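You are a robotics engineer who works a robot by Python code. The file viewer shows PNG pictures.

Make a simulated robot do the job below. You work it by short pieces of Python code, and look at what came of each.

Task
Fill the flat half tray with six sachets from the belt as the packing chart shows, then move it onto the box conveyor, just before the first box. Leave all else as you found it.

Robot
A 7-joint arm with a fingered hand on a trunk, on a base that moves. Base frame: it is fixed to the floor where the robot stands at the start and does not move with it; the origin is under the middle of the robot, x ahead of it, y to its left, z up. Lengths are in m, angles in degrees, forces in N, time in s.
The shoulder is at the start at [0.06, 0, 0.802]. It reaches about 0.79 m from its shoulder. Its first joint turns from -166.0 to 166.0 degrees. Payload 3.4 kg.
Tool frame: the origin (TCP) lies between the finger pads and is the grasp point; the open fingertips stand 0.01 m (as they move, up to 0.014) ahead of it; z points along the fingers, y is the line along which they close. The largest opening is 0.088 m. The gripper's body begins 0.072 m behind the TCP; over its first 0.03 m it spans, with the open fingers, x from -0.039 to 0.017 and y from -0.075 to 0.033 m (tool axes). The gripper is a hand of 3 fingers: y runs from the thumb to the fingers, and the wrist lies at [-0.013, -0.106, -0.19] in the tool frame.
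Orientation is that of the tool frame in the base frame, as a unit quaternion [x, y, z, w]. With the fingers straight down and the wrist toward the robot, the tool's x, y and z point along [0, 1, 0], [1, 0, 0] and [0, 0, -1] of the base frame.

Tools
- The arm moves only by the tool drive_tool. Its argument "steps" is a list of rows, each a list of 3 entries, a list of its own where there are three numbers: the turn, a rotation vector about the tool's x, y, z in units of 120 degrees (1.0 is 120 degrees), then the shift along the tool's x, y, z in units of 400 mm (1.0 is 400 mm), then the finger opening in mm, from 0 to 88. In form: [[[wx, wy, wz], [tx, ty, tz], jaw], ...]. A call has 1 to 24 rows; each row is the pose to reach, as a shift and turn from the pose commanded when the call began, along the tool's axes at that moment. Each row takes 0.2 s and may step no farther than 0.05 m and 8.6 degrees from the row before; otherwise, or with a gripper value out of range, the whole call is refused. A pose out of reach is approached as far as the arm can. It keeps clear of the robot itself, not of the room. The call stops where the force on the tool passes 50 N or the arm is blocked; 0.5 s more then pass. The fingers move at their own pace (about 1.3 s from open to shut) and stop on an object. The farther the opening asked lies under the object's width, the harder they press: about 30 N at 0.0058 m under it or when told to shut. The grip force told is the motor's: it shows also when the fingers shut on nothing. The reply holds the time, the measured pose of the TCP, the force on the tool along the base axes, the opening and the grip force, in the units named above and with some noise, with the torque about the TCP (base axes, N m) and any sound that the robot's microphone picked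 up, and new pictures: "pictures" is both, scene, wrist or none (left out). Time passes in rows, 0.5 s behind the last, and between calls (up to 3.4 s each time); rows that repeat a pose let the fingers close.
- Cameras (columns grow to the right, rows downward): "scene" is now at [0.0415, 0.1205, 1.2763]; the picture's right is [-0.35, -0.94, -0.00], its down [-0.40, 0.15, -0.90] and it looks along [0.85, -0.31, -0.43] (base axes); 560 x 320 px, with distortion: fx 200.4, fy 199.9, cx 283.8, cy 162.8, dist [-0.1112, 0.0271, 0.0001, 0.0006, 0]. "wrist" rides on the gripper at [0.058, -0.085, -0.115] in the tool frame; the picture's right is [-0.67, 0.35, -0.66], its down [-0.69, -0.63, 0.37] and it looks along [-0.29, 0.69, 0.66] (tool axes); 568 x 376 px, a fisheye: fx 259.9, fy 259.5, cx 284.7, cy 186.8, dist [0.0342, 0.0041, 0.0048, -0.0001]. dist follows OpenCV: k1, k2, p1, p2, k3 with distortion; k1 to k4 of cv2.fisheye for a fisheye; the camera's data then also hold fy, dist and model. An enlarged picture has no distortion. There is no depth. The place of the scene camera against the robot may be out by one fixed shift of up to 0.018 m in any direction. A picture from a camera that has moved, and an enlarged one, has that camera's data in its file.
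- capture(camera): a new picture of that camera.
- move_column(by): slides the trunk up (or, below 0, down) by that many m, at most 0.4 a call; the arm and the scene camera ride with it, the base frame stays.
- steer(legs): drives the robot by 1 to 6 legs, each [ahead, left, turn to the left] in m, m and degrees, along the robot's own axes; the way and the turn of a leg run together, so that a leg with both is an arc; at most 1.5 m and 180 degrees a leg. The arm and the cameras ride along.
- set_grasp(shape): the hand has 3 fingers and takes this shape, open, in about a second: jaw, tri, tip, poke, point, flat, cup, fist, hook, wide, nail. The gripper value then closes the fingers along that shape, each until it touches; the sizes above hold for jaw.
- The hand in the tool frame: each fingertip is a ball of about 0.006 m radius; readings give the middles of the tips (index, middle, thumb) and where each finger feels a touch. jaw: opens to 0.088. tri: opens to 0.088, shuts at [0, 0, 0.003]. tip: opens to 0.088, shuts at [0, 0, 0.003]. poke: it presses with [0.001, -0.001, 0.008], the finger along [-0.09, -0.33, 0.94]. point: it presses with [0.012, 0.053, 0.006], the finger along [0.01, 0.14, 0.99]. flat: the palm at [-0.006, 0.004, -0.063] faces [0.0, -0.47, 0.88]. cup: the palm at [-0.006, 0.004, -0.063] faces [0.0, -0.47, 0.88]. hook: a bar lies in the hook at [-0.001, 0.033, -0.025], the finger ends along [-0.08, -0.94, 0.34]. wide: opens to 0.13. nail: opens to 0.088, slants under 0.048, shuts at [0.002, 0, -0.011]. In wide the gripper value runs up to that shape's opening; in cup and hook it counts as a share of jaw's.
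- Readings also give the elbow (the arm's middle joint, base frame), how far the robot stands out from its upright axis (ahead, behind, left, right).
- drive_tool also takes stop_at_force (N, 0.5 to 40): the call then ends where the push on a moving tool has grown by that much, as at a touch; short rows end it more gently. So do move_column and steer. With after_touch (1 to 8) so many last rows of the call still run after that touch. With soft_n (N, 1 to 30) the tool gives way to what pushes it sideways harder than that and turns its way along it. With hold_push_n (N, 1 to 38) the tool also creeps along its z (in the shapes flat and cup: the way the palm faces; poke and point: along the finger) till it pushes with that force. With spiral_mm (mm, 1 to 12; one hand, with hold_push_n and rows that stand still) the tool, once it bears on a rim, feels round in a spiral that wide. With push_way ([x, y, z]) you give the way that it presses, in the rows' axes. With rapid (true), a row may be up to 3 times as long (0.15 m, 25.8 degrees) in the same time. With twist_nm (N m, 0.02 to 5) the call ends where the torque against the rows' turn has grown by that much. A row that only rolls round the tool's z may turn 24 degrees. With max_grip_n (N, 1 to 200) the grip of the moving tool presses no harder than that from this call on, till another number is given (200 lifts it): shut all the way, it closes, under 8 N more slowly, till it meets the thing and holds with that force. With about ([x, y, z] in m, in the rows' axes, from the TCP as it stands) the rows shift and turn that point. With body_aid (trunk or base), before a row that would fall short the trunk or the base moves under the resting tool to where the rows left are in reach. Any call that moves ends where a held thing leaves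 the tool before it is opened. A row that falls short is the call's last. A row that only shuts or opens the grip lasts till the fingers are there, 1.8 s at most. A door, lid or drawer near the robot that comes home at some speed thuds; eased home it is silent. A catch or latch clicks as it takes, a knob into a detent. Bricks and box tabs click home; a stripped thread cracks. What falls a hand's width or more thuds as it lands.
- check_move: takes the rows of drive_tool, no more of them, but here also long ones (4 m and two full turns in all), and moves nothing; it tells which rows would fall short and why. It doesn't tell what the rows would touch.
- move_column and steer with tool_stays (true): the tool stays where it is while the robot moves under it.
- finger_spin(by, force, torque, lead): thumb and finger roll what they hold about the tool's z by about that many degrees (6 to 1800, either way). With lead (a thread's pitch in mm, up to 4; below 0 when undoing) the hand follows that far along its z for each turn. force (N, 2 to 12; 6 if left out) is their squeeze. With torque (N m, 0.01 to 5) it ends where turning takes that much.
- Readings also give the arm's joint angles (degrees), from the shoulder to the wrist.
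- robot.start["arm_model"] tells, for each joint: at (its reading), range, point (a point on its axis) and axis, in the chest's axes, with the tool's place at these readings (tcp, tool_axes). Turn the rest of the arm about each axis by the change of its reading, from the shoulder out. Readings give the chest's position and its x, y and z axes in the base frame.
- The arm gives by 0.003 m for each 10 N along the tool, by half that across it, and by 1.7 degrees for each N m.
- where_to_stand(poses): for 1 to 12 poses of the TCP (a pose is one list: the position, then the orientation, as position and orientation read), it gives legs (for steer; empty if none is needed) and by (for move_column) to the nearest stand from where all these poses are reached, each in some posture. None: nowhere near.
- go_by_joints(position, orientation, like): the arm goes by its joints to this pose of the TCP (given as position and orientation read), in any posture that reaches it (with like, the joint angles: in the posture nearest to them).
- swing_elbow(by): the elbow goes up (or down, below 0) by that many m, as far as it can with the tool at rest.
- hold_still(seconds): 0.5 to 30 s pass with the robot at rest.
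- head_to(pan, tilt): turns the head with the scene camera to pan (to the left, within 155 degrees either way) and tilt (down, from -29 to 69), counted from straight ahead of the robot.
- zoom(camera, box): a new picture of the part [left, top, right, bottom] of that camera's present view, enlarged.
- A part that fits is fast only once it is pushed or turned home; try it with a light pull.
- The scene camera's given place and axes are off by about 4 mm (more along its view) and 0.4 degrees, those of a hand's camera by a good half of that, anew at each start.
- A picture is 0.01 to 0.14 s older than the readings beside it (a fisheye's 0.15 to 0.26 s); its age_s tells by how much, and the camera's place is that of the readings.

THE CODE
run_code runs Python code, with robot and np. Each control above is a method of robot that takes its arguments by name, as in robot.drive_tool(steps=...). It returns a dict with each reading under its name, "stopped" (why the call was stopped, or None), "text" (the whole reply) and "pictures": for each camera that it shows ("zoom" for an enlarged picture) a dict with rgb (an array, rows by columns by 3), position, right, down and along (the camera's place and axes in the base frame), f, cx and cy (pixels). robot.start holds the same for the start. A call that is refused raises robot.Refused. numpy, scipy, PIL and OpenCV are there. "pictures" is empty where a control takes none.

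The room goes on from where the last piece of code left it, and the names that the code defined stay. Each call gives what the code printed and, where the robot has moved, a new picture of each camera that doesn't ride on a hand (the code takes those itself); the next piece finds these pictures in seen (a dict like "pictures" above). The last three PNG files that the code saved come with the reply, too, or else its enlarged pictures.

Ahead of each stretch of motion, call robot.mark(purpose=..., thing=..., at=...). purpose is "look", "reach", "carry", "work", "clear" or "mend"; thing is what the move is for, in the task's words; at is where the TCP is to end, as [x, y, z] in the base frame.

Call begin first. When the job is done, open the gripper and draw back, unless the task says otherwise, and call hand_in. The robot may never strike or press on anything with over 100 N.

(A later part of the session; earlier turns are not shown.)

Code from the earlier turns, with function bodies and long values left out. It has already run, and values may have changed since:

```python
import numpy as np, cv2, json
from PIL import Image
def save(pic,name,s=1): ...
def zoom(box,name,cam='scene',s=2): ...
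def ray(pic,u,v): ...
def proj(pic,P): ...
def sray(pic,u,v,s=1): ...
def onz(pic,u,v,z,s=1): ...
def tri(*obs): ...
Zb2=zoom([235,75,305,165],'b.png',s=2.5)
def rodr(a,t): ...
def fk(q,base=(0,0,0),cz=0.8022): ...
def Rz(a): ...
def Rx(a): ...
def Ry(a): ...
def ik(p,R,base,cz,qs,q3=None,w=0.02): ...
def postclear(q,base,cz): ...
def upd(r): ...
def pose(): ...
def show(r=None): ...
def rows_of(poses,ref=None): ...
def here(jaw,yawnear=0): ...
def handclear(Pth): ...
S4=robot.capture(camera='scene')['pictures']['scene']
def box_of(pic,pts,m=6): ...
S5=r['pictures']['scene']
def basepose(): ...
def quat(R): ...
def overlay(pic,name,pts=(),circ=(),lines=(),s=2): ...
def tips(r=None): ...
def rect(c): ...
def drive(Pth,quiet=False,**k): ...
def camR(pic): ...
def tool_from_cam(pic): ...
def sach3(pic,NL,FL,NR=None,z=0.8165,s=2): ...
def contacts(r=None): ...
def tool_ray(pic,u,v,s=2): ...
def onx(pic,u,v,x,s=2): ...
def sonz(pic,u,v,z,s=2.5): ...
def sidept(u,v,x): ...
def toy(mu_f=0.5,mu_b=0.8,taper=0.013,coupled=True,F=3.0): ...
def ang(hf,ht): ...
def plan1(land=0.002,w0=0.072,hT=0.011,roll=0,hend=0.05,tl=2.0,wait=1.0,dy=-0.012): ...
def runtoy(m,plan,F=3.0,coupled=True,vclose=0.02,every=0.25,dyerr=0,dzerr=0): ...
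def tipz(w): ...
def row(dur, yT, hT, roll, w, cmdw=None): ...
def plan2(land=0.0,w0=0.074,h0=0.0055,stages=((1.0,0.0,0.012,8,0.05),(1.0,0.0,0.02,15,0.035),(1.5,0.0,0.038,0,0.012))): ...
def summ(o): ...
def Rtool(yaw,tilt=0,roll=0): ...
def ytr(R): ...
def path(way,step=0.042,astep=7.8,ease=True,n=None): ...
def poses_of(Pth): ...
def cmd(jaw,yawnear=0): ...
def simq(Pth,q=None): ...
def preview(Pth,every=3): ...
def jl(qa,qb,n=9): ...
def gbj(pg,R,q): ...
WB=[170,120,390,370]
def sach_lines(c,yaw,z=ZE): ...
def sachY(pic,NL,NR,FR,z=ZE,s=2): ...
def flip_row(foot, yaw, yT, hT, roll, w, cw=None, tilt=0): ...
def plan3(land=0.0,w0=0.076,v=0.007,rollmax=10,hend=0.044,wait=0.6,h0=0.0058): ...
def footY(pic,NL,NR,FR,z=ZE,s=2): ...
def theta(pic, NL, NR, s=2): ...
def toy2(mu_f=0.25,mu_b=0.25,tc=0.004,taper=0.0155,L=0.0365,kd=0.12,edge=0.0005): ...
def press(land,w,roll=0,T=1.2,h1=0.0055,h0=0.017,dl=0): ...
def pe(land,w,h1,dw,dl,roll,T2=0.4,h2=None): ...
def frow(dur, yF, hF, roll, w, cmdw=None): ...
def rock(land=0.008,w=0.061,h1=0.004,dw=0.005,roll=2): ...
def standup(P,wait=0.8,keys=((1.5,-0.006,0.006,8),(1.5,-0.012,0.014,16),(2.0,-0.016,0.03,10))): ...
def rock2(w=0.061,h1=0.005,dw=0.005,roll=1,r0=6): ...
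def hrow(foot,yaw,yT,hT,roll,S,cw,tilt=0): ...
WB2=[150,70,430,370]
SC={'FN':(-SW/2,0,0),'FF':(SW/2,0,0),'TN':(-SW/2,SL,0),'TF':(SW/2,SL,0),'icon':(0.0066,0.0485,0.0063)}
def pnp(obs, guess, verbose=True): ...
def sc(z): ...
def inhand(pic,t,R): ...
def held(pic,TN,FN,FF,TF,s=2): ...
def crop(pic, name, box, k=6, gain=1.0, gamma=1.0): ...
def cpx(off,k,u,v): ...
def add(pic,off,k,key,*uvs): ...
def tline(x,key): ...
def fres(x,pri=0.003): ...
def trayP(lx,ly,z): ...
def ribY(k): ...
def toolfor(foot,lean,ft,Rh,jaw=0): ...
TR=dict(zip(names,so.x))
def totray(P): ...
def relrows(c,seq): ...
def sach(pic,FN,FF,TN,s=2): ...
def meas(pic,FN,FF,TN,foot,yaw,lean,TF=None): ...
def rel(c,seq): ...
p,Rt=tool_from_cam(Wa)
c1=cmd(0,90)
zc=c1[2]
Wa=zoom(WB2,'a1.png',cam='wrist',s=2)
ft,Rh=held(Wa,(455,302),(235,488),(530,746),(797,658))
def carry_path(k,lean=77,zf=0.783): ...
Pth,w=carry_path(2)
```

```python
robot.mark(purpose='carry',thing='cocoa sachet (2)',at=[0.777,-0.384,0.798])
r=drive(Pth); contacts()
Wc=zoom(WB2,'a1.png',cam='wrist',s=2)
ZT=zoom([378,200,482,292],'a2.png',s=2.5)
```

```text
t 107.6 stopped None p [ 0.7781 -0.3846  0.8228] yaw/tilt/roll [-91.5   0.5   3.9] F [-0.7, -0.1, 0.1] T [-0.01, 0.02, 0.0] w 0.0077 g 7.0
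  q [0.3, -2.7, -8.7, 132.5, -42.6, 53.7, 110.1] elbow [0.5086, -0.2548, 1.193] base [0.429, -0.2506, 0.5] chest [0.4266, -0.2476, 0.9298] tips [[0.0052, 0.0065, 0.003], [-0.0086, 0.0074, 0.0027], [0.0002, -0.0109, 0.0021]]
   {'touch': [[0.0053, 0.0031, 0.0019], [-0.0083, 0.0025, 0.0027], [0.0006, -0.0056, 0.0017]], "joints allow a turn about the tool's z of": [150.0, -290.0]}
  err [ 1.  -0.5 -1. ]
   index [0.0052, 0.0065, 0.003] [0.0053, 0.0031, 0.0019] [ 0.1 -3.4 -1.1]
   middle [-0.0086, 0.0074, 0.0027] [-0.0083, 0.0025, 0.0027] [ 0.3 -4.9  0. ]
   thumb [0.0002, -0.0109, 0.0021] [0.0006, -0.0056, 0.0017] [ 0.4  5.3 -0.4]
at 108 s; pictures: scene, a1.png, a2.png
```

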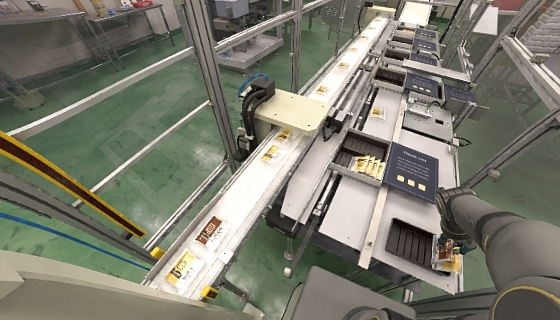

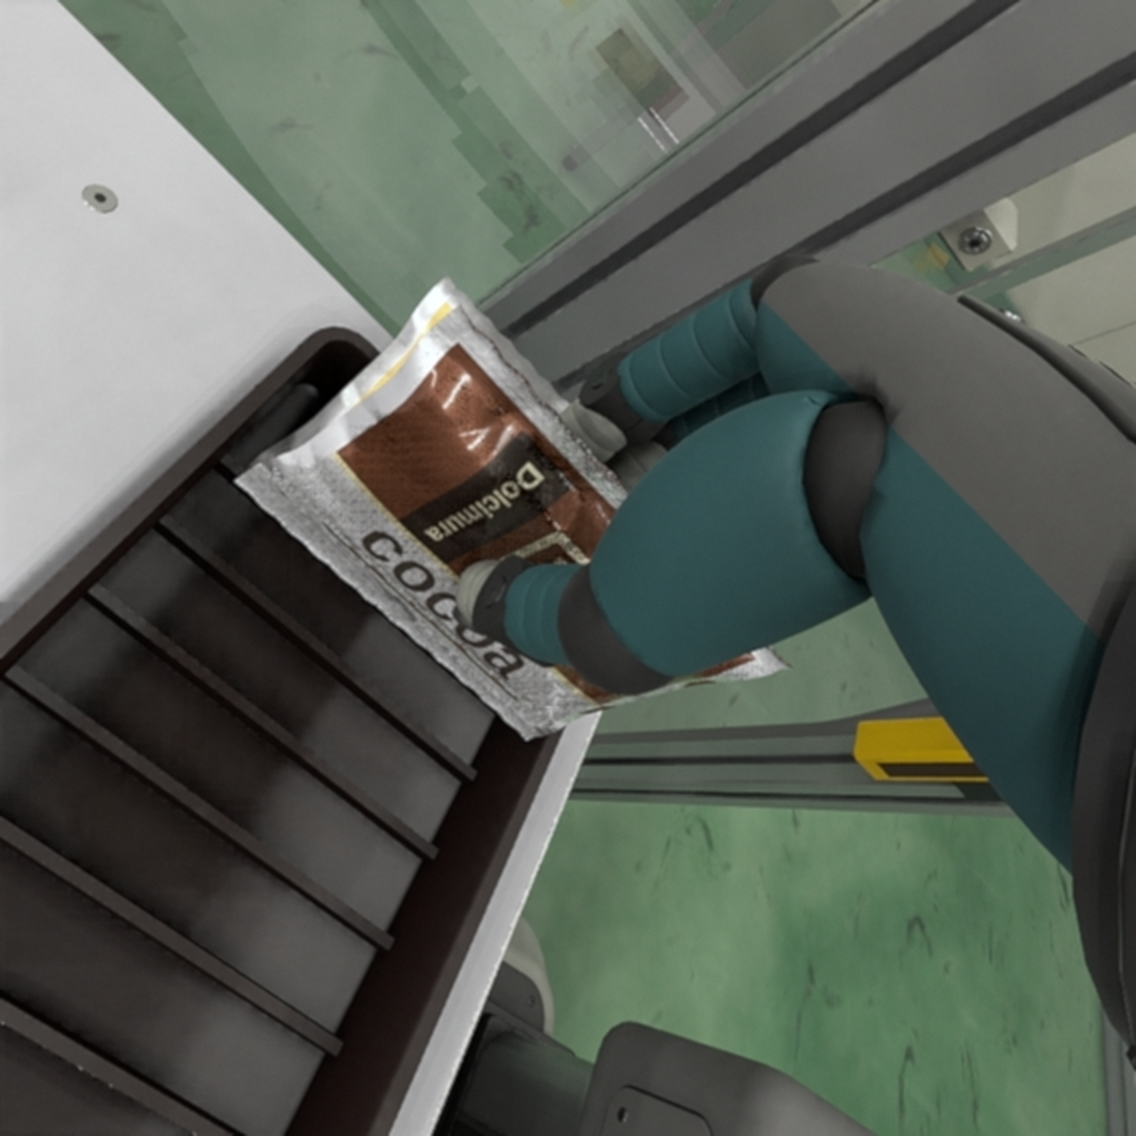

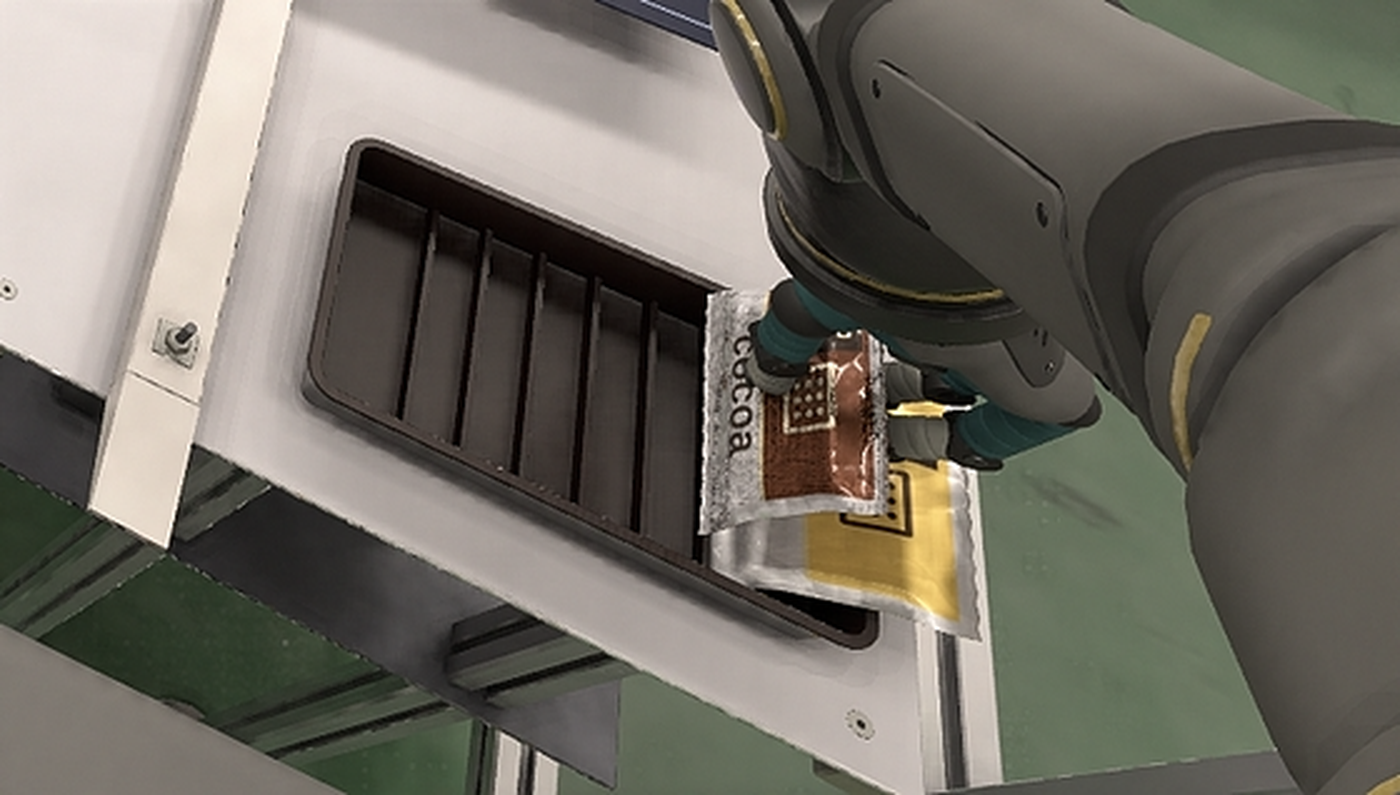

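```python
def check_hover(pic,TN,FN,FF,TF,ribs):
    global ft,Rh
    ft,Rh=held(pic,TN,FN,FF,TF)
    p,Rt=tool_from_cam(pic)
    for k in ('FN','FF'): print(k,totray(p+Rt@(ft+Rh@np.array(SC[k]))).round(4))
    for k,a,b in ribs:
        print('rib',k,'model %.4f'%ribY(k),[totray(onz(pic,*uv,TR['zf']+TR['hr'],2))[:2].round(4) for uv in (a,b)])
check_hover(Wc,(460,305),(235,482),(528,741),(793,668),[(2,(163,521),(473,775)),(3,(94,592),(434,852)),(4,(10,673),(391,942))])
```

```text
in hand: foot [-0.0017 -0.0051  0.0413] rotvec [7.3 1.1 1.1] rms 0.04
FN [ 0.0476 -0.0325  0.7829]
FF [-0.0456 -0.0331  0.7808]
rib 2 model -0.0290 [array([ 0.0516, -0.0246]), array([-0.0479, -0.0256])]
rib 3 model -0.0088 [array([ 0.0512, -0.0049]), array([-0.0478, -0.0059])]
rib 4 model 0.0113 [array([0.0516, 0.0149]), array([-0.0482,  0.0138])]
at 108 s; pictures: none, as the robot has not moved
```

```python
Wc2=zoom(WB2,'a1.png',cam='wrist',s=2)
print(Wc['position'],Wc2['position'],Wc['age_s'],Wc2['age_s'],tool_from_cam(Wc)[0],tool_from_cam(Wc2)[0])
def tray_overlay(pic,name,s=2):
    im=cv2.resize(pic['rgb'],None,fx=s,fy=s,interpolation=cv2.INTER_CUBIC).copy()
    def L(a,b,c):
        P=[(np.array(proj(pic,q))+.5)*s-.5 for q in (a,b)]; cv2.line(im,tuple(int(round(v)) for v in P[0]),tuple(int(round(v)) for v in P[1]),c,1,cv2.LINE_AA)
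    zt=TR['zf']+TR['hr']
    for k in range(1,7): L(trayP(-.051,ribY(k),zt),trayP(.051,ribY(k),zt),(0,255,0))
    for sx in (-1,1): L(trayP(sx*TR['W']/2,-TR['L']/2,TR['zr']),trayP(sx*TR['W']/2,0.04,TR['zr']),(255,0,0))
    L(trayP(-TR['W']/2,-TR['L']/2,TR['zr']),trayP(TR['W']/2,-TR['L']/2,TR['zr']),(255,0,0))
    Image.fromarray(im).save(name)
tray_overlay(Wc2,'a1.png')
```

```text
[ 0.8363 -0.3068  0.9429] [ 0.8363 -0.3068  0.9429] 0.233 0.233 [ 0.7774 -0.3823  0.8227] [ 0.7774 -0.3823  0.8227]
at 108 s; pictures: a1.png
```

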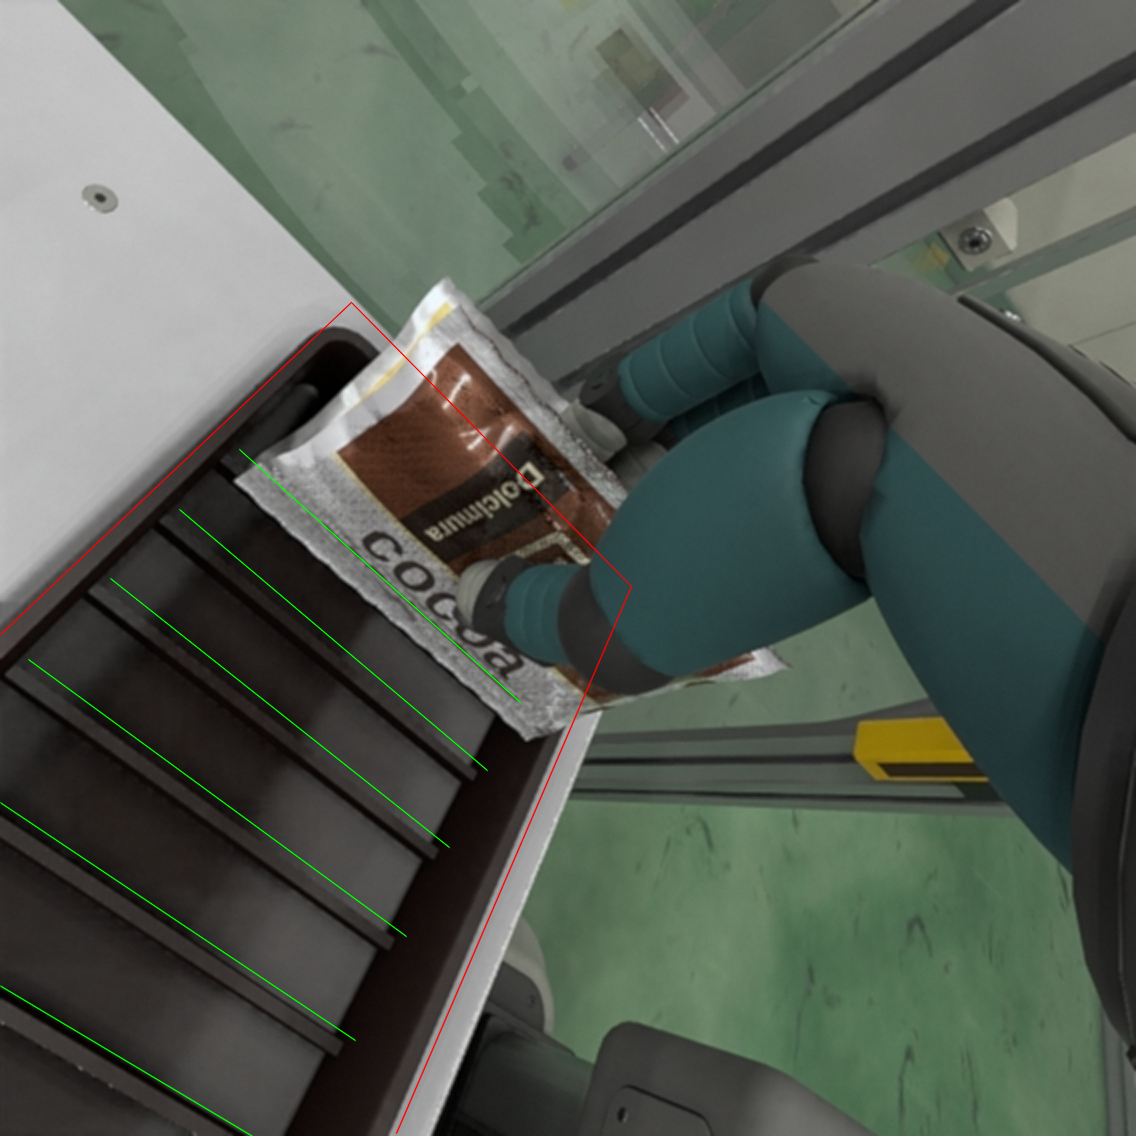

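```python
REL=[(0.001,-0.001,16),(0.001,0.002,24),(-0.002,0.008,24),(-0.008,0.016,24),(-0.014,0.024,24),(-0.019,0.034,28),(-0.020,0.050,34),(-0.012,0.068,40)]
def place(k,name,lean=77,off=0.0045):
    w=np.array(toolfor(trayP(0,ribY(k)-off,0.7572),lean,ft,Rh)); c=np.array(cmd(0,-90)); print(np.round(w,4))
    r=drive([c+(w-c)*f for f in (0.33,0.66,0.89,1.0)]); contacts(r)
    return r
def release(name):
    Pth=relrows(cmd(0,-90),REL)
    robot.mark(purpose='clear',thing=name,at=[float(v) for v in Pth[-1][:3]])
    return drive(Pth)
r=place(2,'cocoa sachet (2)')
Wd=zoom(WB2,'a1.png',cam='wrist',s=2)
if r['stopped'] is None and abs(r['ft_force'][2])<5:
    r=release('cocoa sachet (2)')
    We=zoom(WB2,'a2.png',cam='wrist',s=2)
    ZT=zoom([378,200,482,292],'a3.png',s=2.5)
```

```text
[  0.7772  -0.3841   0.7977 -91.792   -0.9187   5.725    0.    ]
t 108.7 stopped None p [ 0.7775 -0.3834  0.7963] yaw/tilt/roll [-91.8  -1.    5.7] F [0.5, 1.0, -0.3] T [0.02, 0.03, 0.0] w 0.0068 g 7.2
  q [1.0, 1.7, -9.3, 132.8, -41.9, 50.0, 110.5] elbow [0.5305, -0.2537, 1.1885] base [0.429, -0.2506, 0.5] chest [0.4267, -0.2476, 0.9298] tips [[0.005, 0.0078, 0.0028], [-0.0086, 0.0074, 0.0027], [0.0006, -0.01, 0.0021]]
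   {'touch': [[0.0067, 0.0039, 0.0033], [-0.0086, 0.0019, 0.0025], [0.0017, -0.006, 0.0032]], "joints allow a turn about the tool's z of": [150.0, -50.0]}
  err [ 0.3  0.7 -1.4]
   index [0.005, 0.0078, 0.0028] [0.0067, 0.0039, 0.0033] [ 1.7 -3.9  0.5]
   middle [-0.0086, 0.0074, 0.0027] [-0.0086, 0.0019, 0.0025] [ 0.  -5.5 -0.2]
   thumb [0.0006, -0.01, 0.0021] [0.0017, -0.006, 0.0032] [1.1 4.  1.1]
t 110.7 stopped None p [ 0.776  -0.3971  0.865 ] yaw/tilt/roll [-91.8  -1.    5.7] F [-0.5, -0.3, -0.9] T [0.01, 0.05, 0.0] w 0.0385 g 0.1
  q [2.2, -6.7, -10.3, 127.4, -37.8, 60.0, 99.1] elbow [0.4879, -0.2559, 1.1939] base [0.429, -0.2506, 0.5] chest [0.4266, -0.2476, 0.9298] tips [[0.0055, 0.0258, 0.0029], [-0.0092, 0.0253, 0.003], [-0.0002, -0.0264, 0.0019]]
   {"joints allow a turn about the tool's z of": [140.0, -270.0]}
  err [-0.6 -1.  -0.7]
at 111 s; pictures: scene, a1.png, a2.png, a3.png
```

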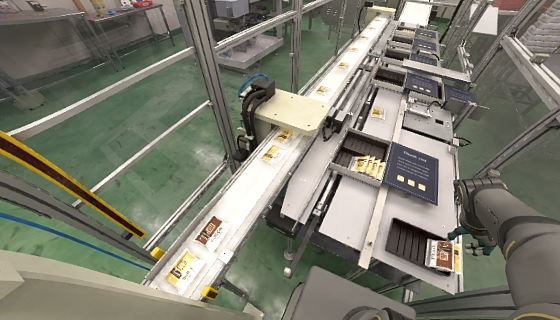

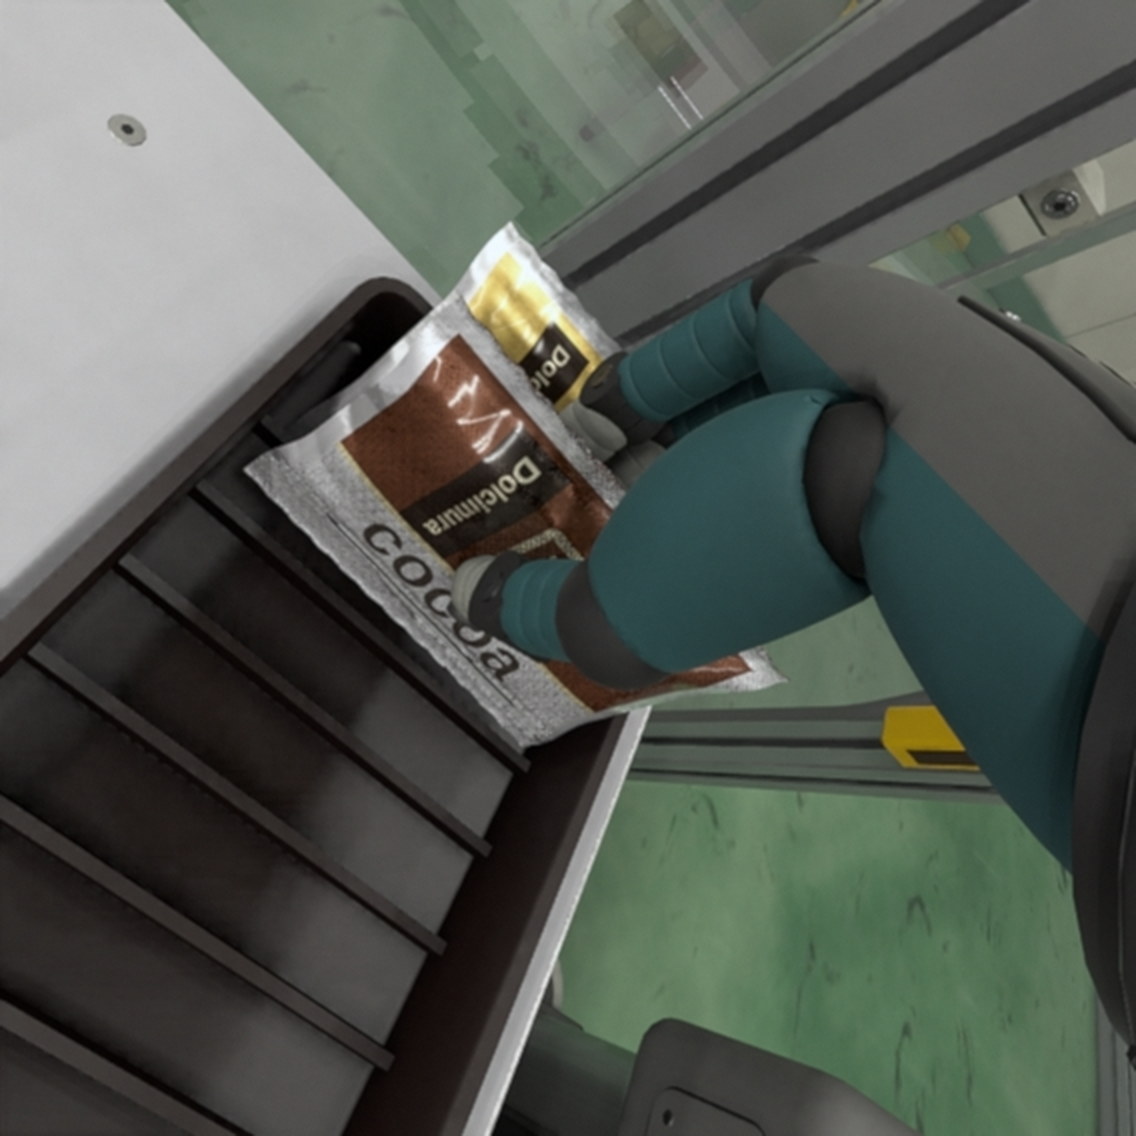

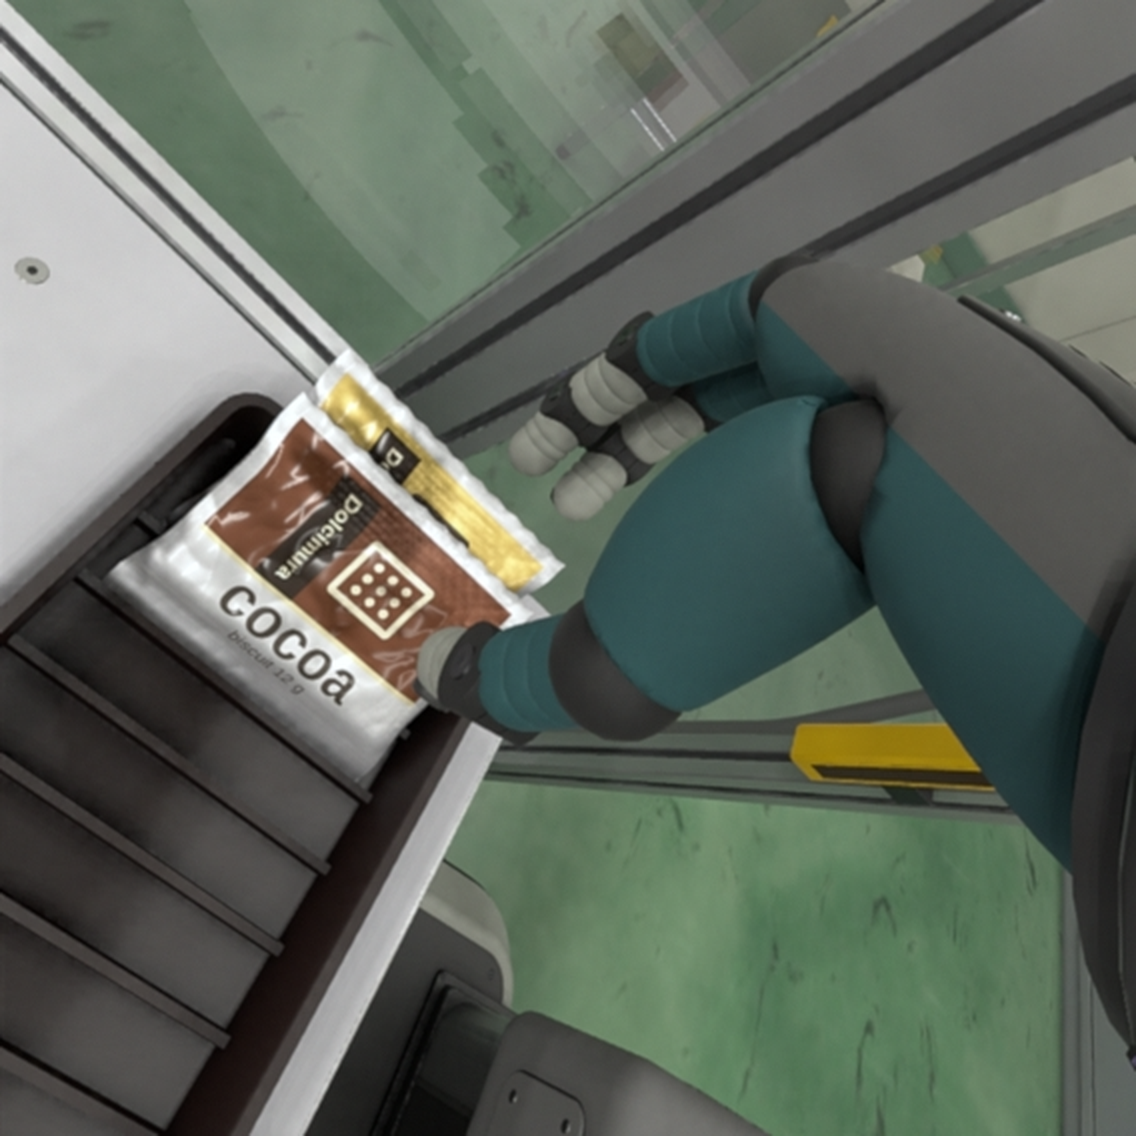

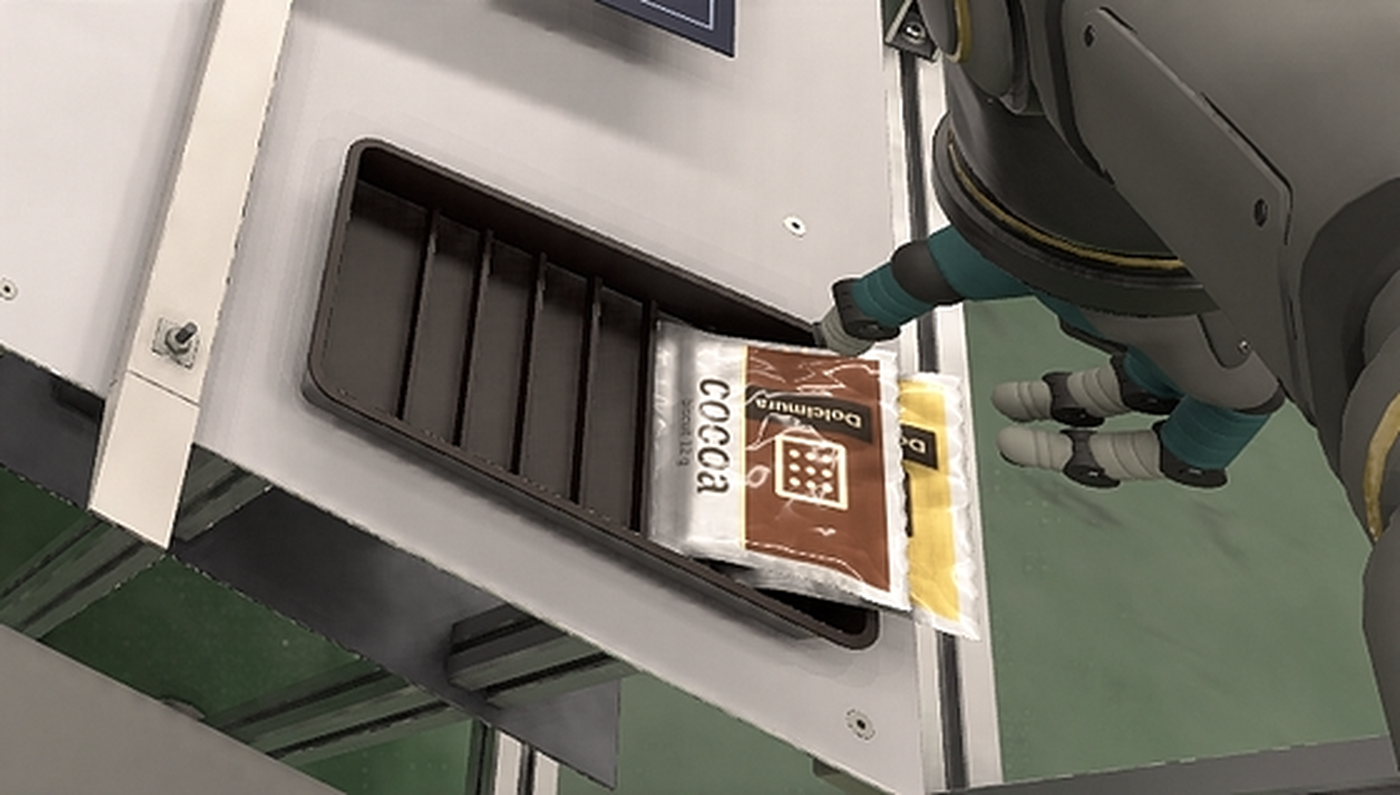

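```python
Za=zoom([225,70,335,180],'a1.png',s=2.5)
save(Wa,'a2.png',2)
for n in ('Zs2','Zs2b','Zs2c','Zb2','Zh','Z7','Z8a','Z8b','Zh1'):
    print(n,globals()[n]['position'],globals()[n]['f'],np.round(proj(globals()[n],[0.95,0.30,0.88])))
```

```text
Zs2 [0.0339 0.1583 1.2414] 984.9 [ 236. -252.]
Zs2b [0.0338 0.1583 1.3706] 1030.6 [ 231. -274.]
Zs2c [ 0.0189 -0.0139  1.3706] 844.9 [ 335. -308.]
Zb2 [0.0339 0.1583 1.2414] 687.4 [221.  14.]
Zh [0.0338 0.1583 1.3706] 471.5 [-273.  -81.]
Z7 [0.0055 0.0257 1.3627] 622.3 [406. -98.]
Z8a [ 0.4455 -0.052   1.3624] 690.1 [ 420. -196.]
Z8b [ 0.4455 -0.052   1.3624] 980.7 [264. -70.]
Zh1 [ 0.4455 -0.052   1.3624] 795.2 [-105. -198.]
at 111 s; pictures: a1.png, a2.png
```

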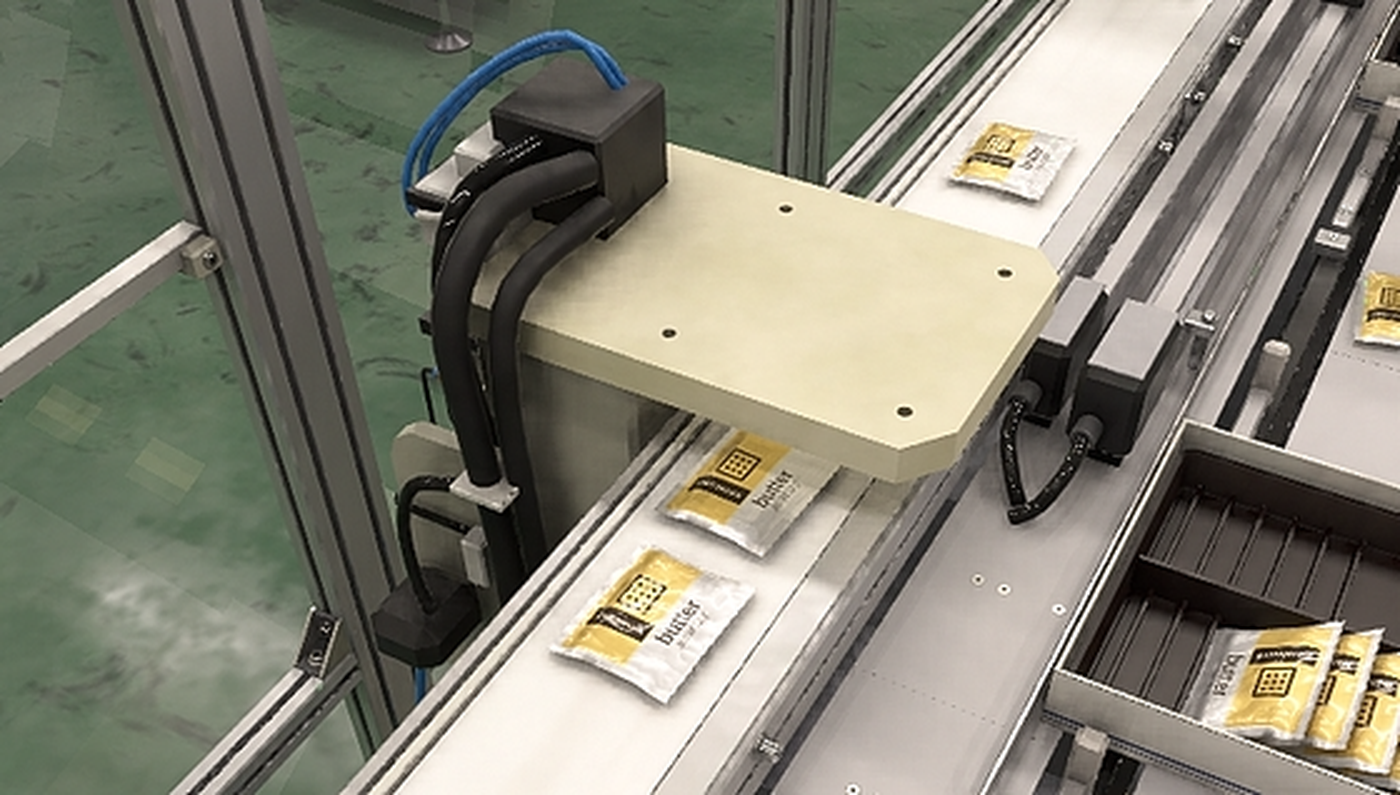

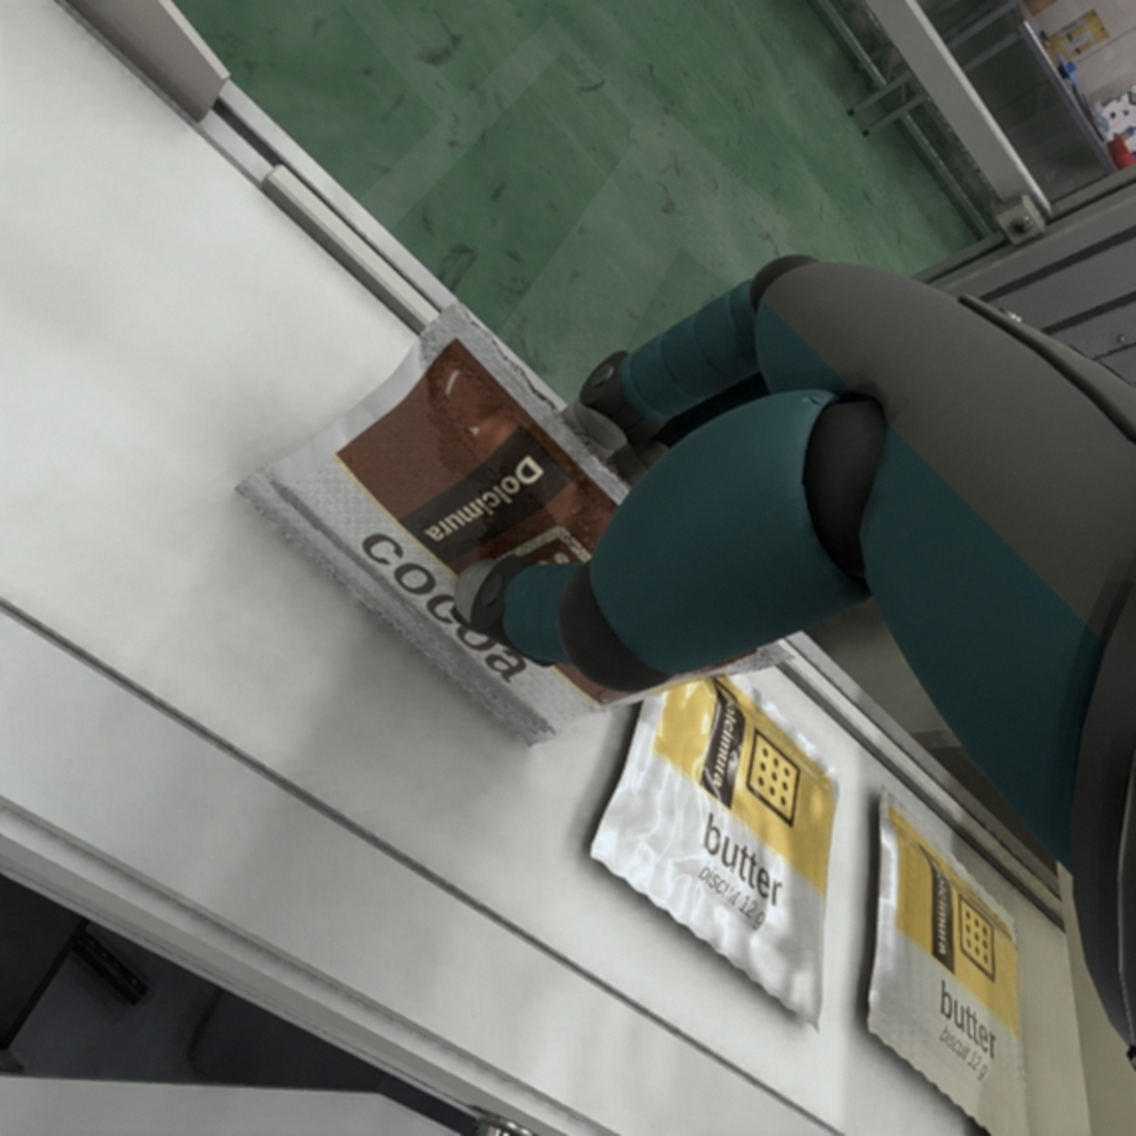

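```python
for n in ('S0','S2','S3','S4','S5','S6','S7','S8','Zb0','Zb1','Zb2','Zw','Zu','W12','W12a','W12b','WT1','W1','W2'):
    P=globals()[n]; P=P if 'rgb' in P else P.get('scene'); 
    print(n,P['position'],P['rgb'].shape,round(P['f']),np.round(proj(P,[0.99,0.2,0.9])))
save(Zb2,'a1.png',2.5)
```

```text
S0 [0.0415 0.1205 1.2763] (320, 560, 3) 200 [200. 156.]
S2 [-0.042   0.0489  1.3161] (320, 560, 3) 200 [-6919050.  2733994.]
S3 [0.0339 0.1583 1.2414] (320, 560, 3) 200 [275.  71.]
S4 [0.0338 0.1583 1.3706] (320, 560, 3) 200 [276.  96.]
S5 [ 0.0189 -0.0139  1.3706] (320, 560, 3) 200 [243.  95.]
S6 [-0.0378 -0.1179  1.4452] (320, 560, 3) 200 [-932136.  466910.]
S7 [0.0055 0.0257 1.3627] (320, 560, 3) 200 [336.  75.]
S8 [ 0.4455 -0.052   1.3624] (320, 560, 3) 200 [286. 120.]
Traceback (most recent call last):
  File "code103", line 2, in <module>
    P=globals()[n]; P=P if 'rgb' in P else P.get('scene');
                           ^^^^^^^^^^
TypeError: argument of type 'NoneType' is not iterable
at 111 s; pictures: none, as the robot has not moved
```

```python
save(Zb2,'a1.png',2.5)
crop(S4,'a2.png',(220,50,330,140),k=10)
crop(S5,'a3.png',(190,50,300,140),k=10)
```

```text
at 111 s; pictures: a1.png, a2.png, a3.png
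```

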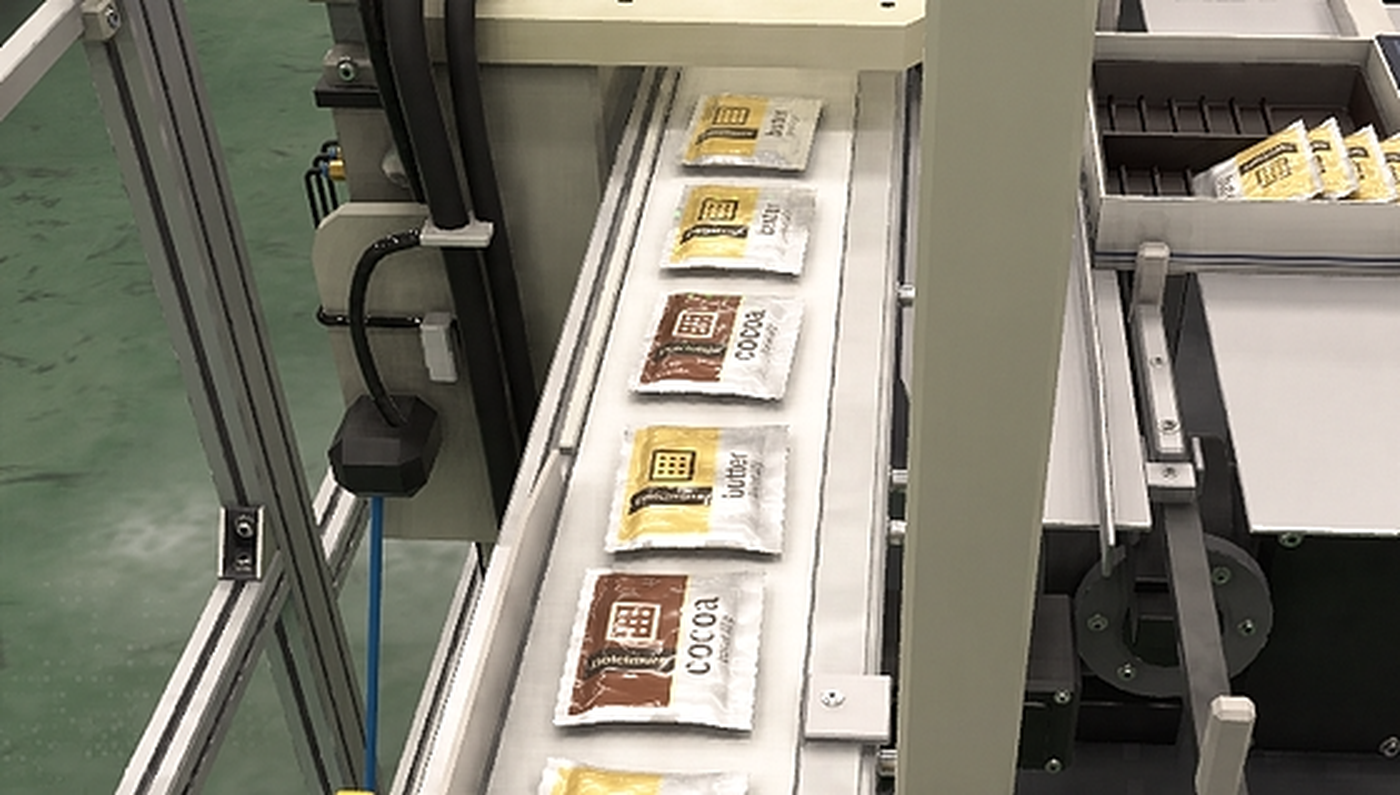

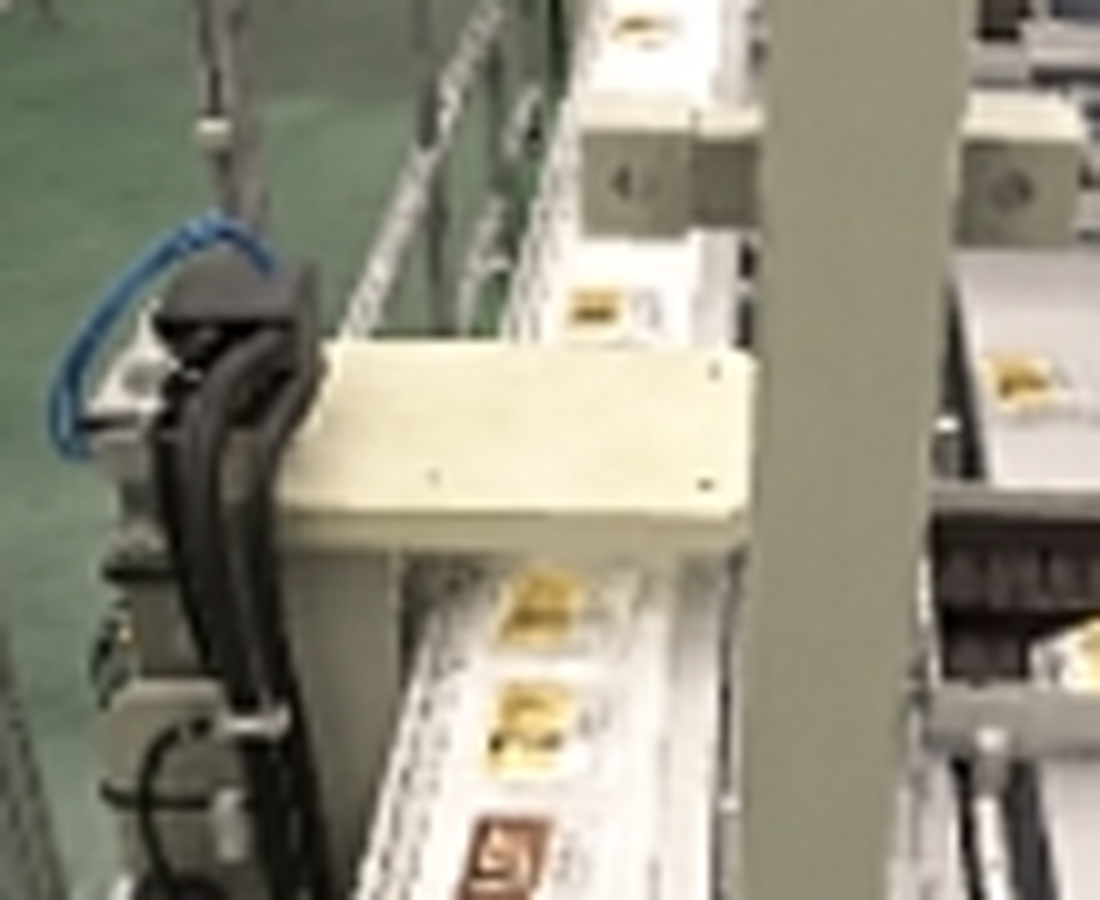

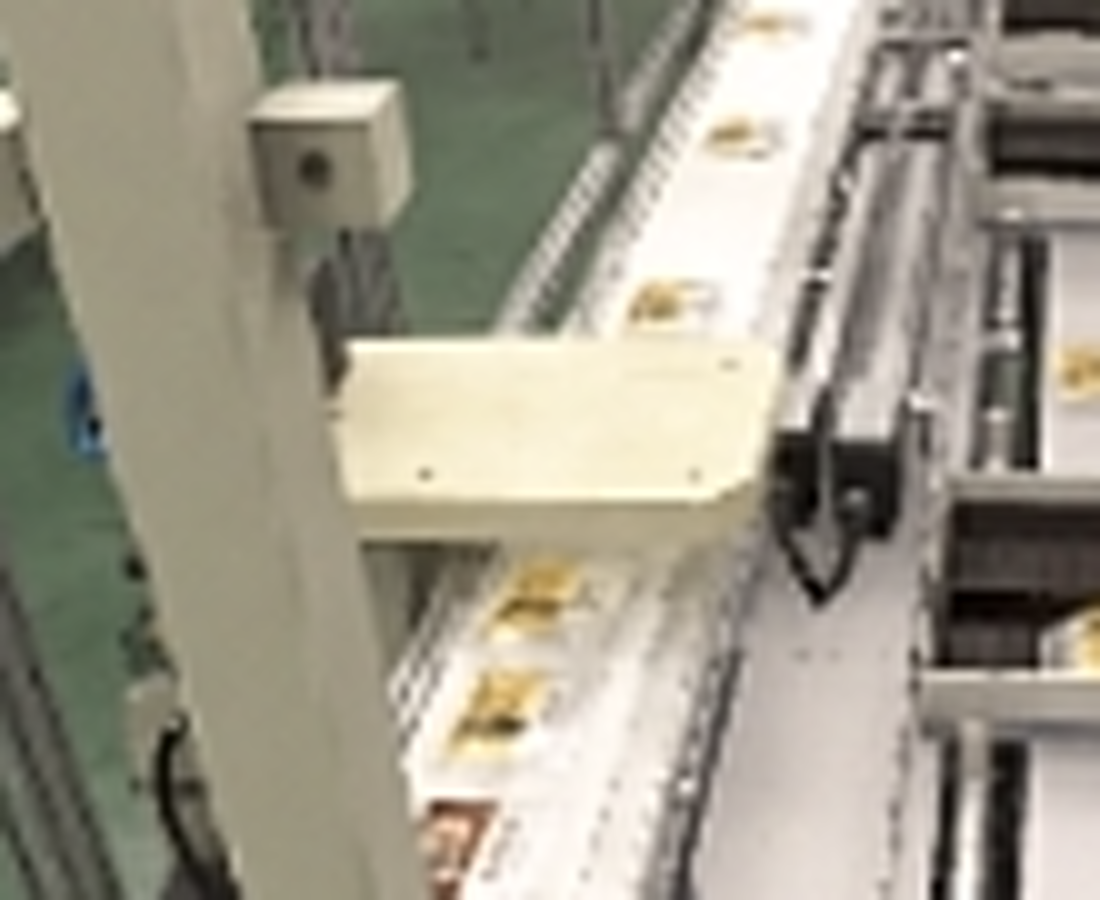

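```python
for nm,a,b in (('plate top corner',(905,27),(897,447)),('plate bottom corner',(905,69),(897,482)),('screw',(887,5),(905,412)),('clip',(490,232),(513,497)),('black box',(385,470),(420,645)),('post bracket',(243,527),(327,627))):
    print(nm,tri((Zb2,*a,2.5),(Za,*b,2.5)))
```

```text
plate top corner (array([1.0053, 0.114 , 0.864 ]), [0.0019, 0.0019])
plate bottom corner (array([1.0062, 0.1124, 0.8397]), [0.001, 0.001])
screw (array([1.0365, 0.1221, 0.8633]), [0.0005, 0.0005])
clip (array([0.9814, 0.3552, 0.7532]), [0.0004, 0.0004])
black box (array([0.9517, 0.437 , 0.6036]), [0.0017, 0.0017])
post bracket (array([0.975 , 0.5498, 0.543 ]), [0.0005, 0.0005])
at 111 s; pictures: none, as the robot has not moved
```

```python
f3,y3=sach(Wa,(591,855),(818,1027),(715,640))
f3=np.array([0.881,0.1768]); y3=85
def reach_path(foot,yaw):
    hv=hrow(foot,yaw,0.007,0.028,6.5,0.0726,60); c=cmd(40,-90)
    xm=lambda f: 0.79+(hv[0]-0.79)*f
    way=[c,[0.783,c[1]+0.12,0.90,-57,0,5,50],[xm(0.15),-0.10,0.91,-10,0,3,60],[xm(0.6),0.07,0.905,yaw-40,0,4,60],[xm(0.95),hv[1]-0.025,0.872,yaw-7,0,6,60],hv]
    return path(way,step=0.047,astep=8.3),hv
Pth,hv=reach_path(f3,y3); print(len(Pth)); preview(Pth)
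```

```text
foot [0.882  0.177  0.8163] w 0.0931 l 0.0802 yaw -4.4 / -22.2
23
    1 [  0.777  -0.381   0.872 -87.348  -0.75    5.667] [  1.  -9.  -9. 128. -38.  60.  97.] [ 0.48 -0.25  1.19] [0.367 0.37  0.545 0.602]
    4 [  0.781  -0.298   0.897 -63.106  -0.042   5.163] [ -8. -20.  -2. 133. -36.  60.  86.] [ 0.43 -0.26  1.19] [0.366 0.367 0.472 0.511]
    7 [  0.789  -0.208   0.906 -38.867   0.      4.148] [-17. -21.   3. 133. -33.  55.  76.] [ 0.43 -0.26  1.19] [0.367 0.36  0.413 0.432]
    10 [  0.802  -0.116   0.91  -14.632   0.      3.043] [-25. -16.   6. 128. -31.  48.  64.] [ 0.45 -0.26  1.19] [0.367 0.343 0.376 0.375]
    13 [ 0.817 -0.038  0.909  9.628  0.     3.159] [-32.  -8.   5. 120. -23.  39.  42.] [ 0.48 -0.25  1.19] [0.365 0.337 0.373 0.349]
    16 [ 0.837  0.034  0.907 33.884  0.     3.687] [-34.   4.   3. 108.  -5.  35.   7.] [ 0.53 -0.22  1.19] [0.35  0.337 0.395 0.351]
    19 [ 0.86   0.118  0.899 58.126  0.     4.627] [-31.  23.  11.  85.   8.  42. -22.] [ 0.6  -0.17  1.16] [0.345 0.342 0.434 0.376]
    22 [ 0.883  0.21   0.855 82.077  0.     6.286] [-36.  55.  17.  42.   6.  60. -41.] [ 0.67 -0.1   1.05] [0.334 0.343 0.488 0.42 ]
    23 [ 0.885  0.22   0.837 85.     0.     6.5  ] [-38.  61.  17.  34.   5.  62. -43.] [ 0.67 -0.09  1.03] [0.33  0.34  0.493 0.425]
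every row is in reach
fingertips at the last pose, as now bent (base frame): [[0.881, 0.246, 0.831], [0.895, 0.245, 0.831], [0.882, 0.194, 0.838]]
at 111 s; pictures: scene
```

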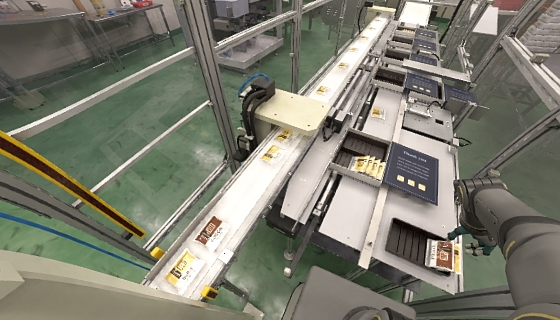

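```python
robot.mark(purpose='reach',thing='butter sachet (3)',at=[0.885,0.216,0.818])
r=drive(Pth)
Wa=zoom(WB,'a1.png',cam='wrist',s=2)
```

```text
t 116.9 stopped None p [0.8854 0.2192 0.8389] yaw/tilt/roll [85.1  0.1  6.7] F [-0.2, -0.1, 0.4] T [0.01, 0.01, 0.04] w 0.0591 g 0.1
  q [-37.5, 61.2, 17.3, 33.8, 5.2, 62.6, -43.1] elbow [0.6731, -0.0904, 1.0291] base [0.429, -0.2506, 0.5] chest [0.4269, -0.2475, 0.9311] tips [[0.0049, 0.036, 0.0035], [-0.0098, 0.0359, 0.0032], [-0.0002, -0.0364, 0.0033]]
   {"joints allow a turn about the tool's z of": [90.0, 0.0]}
  err [ 0.6 -0.8  2. ]
at 117 s; pictures: scene, a1.png
```

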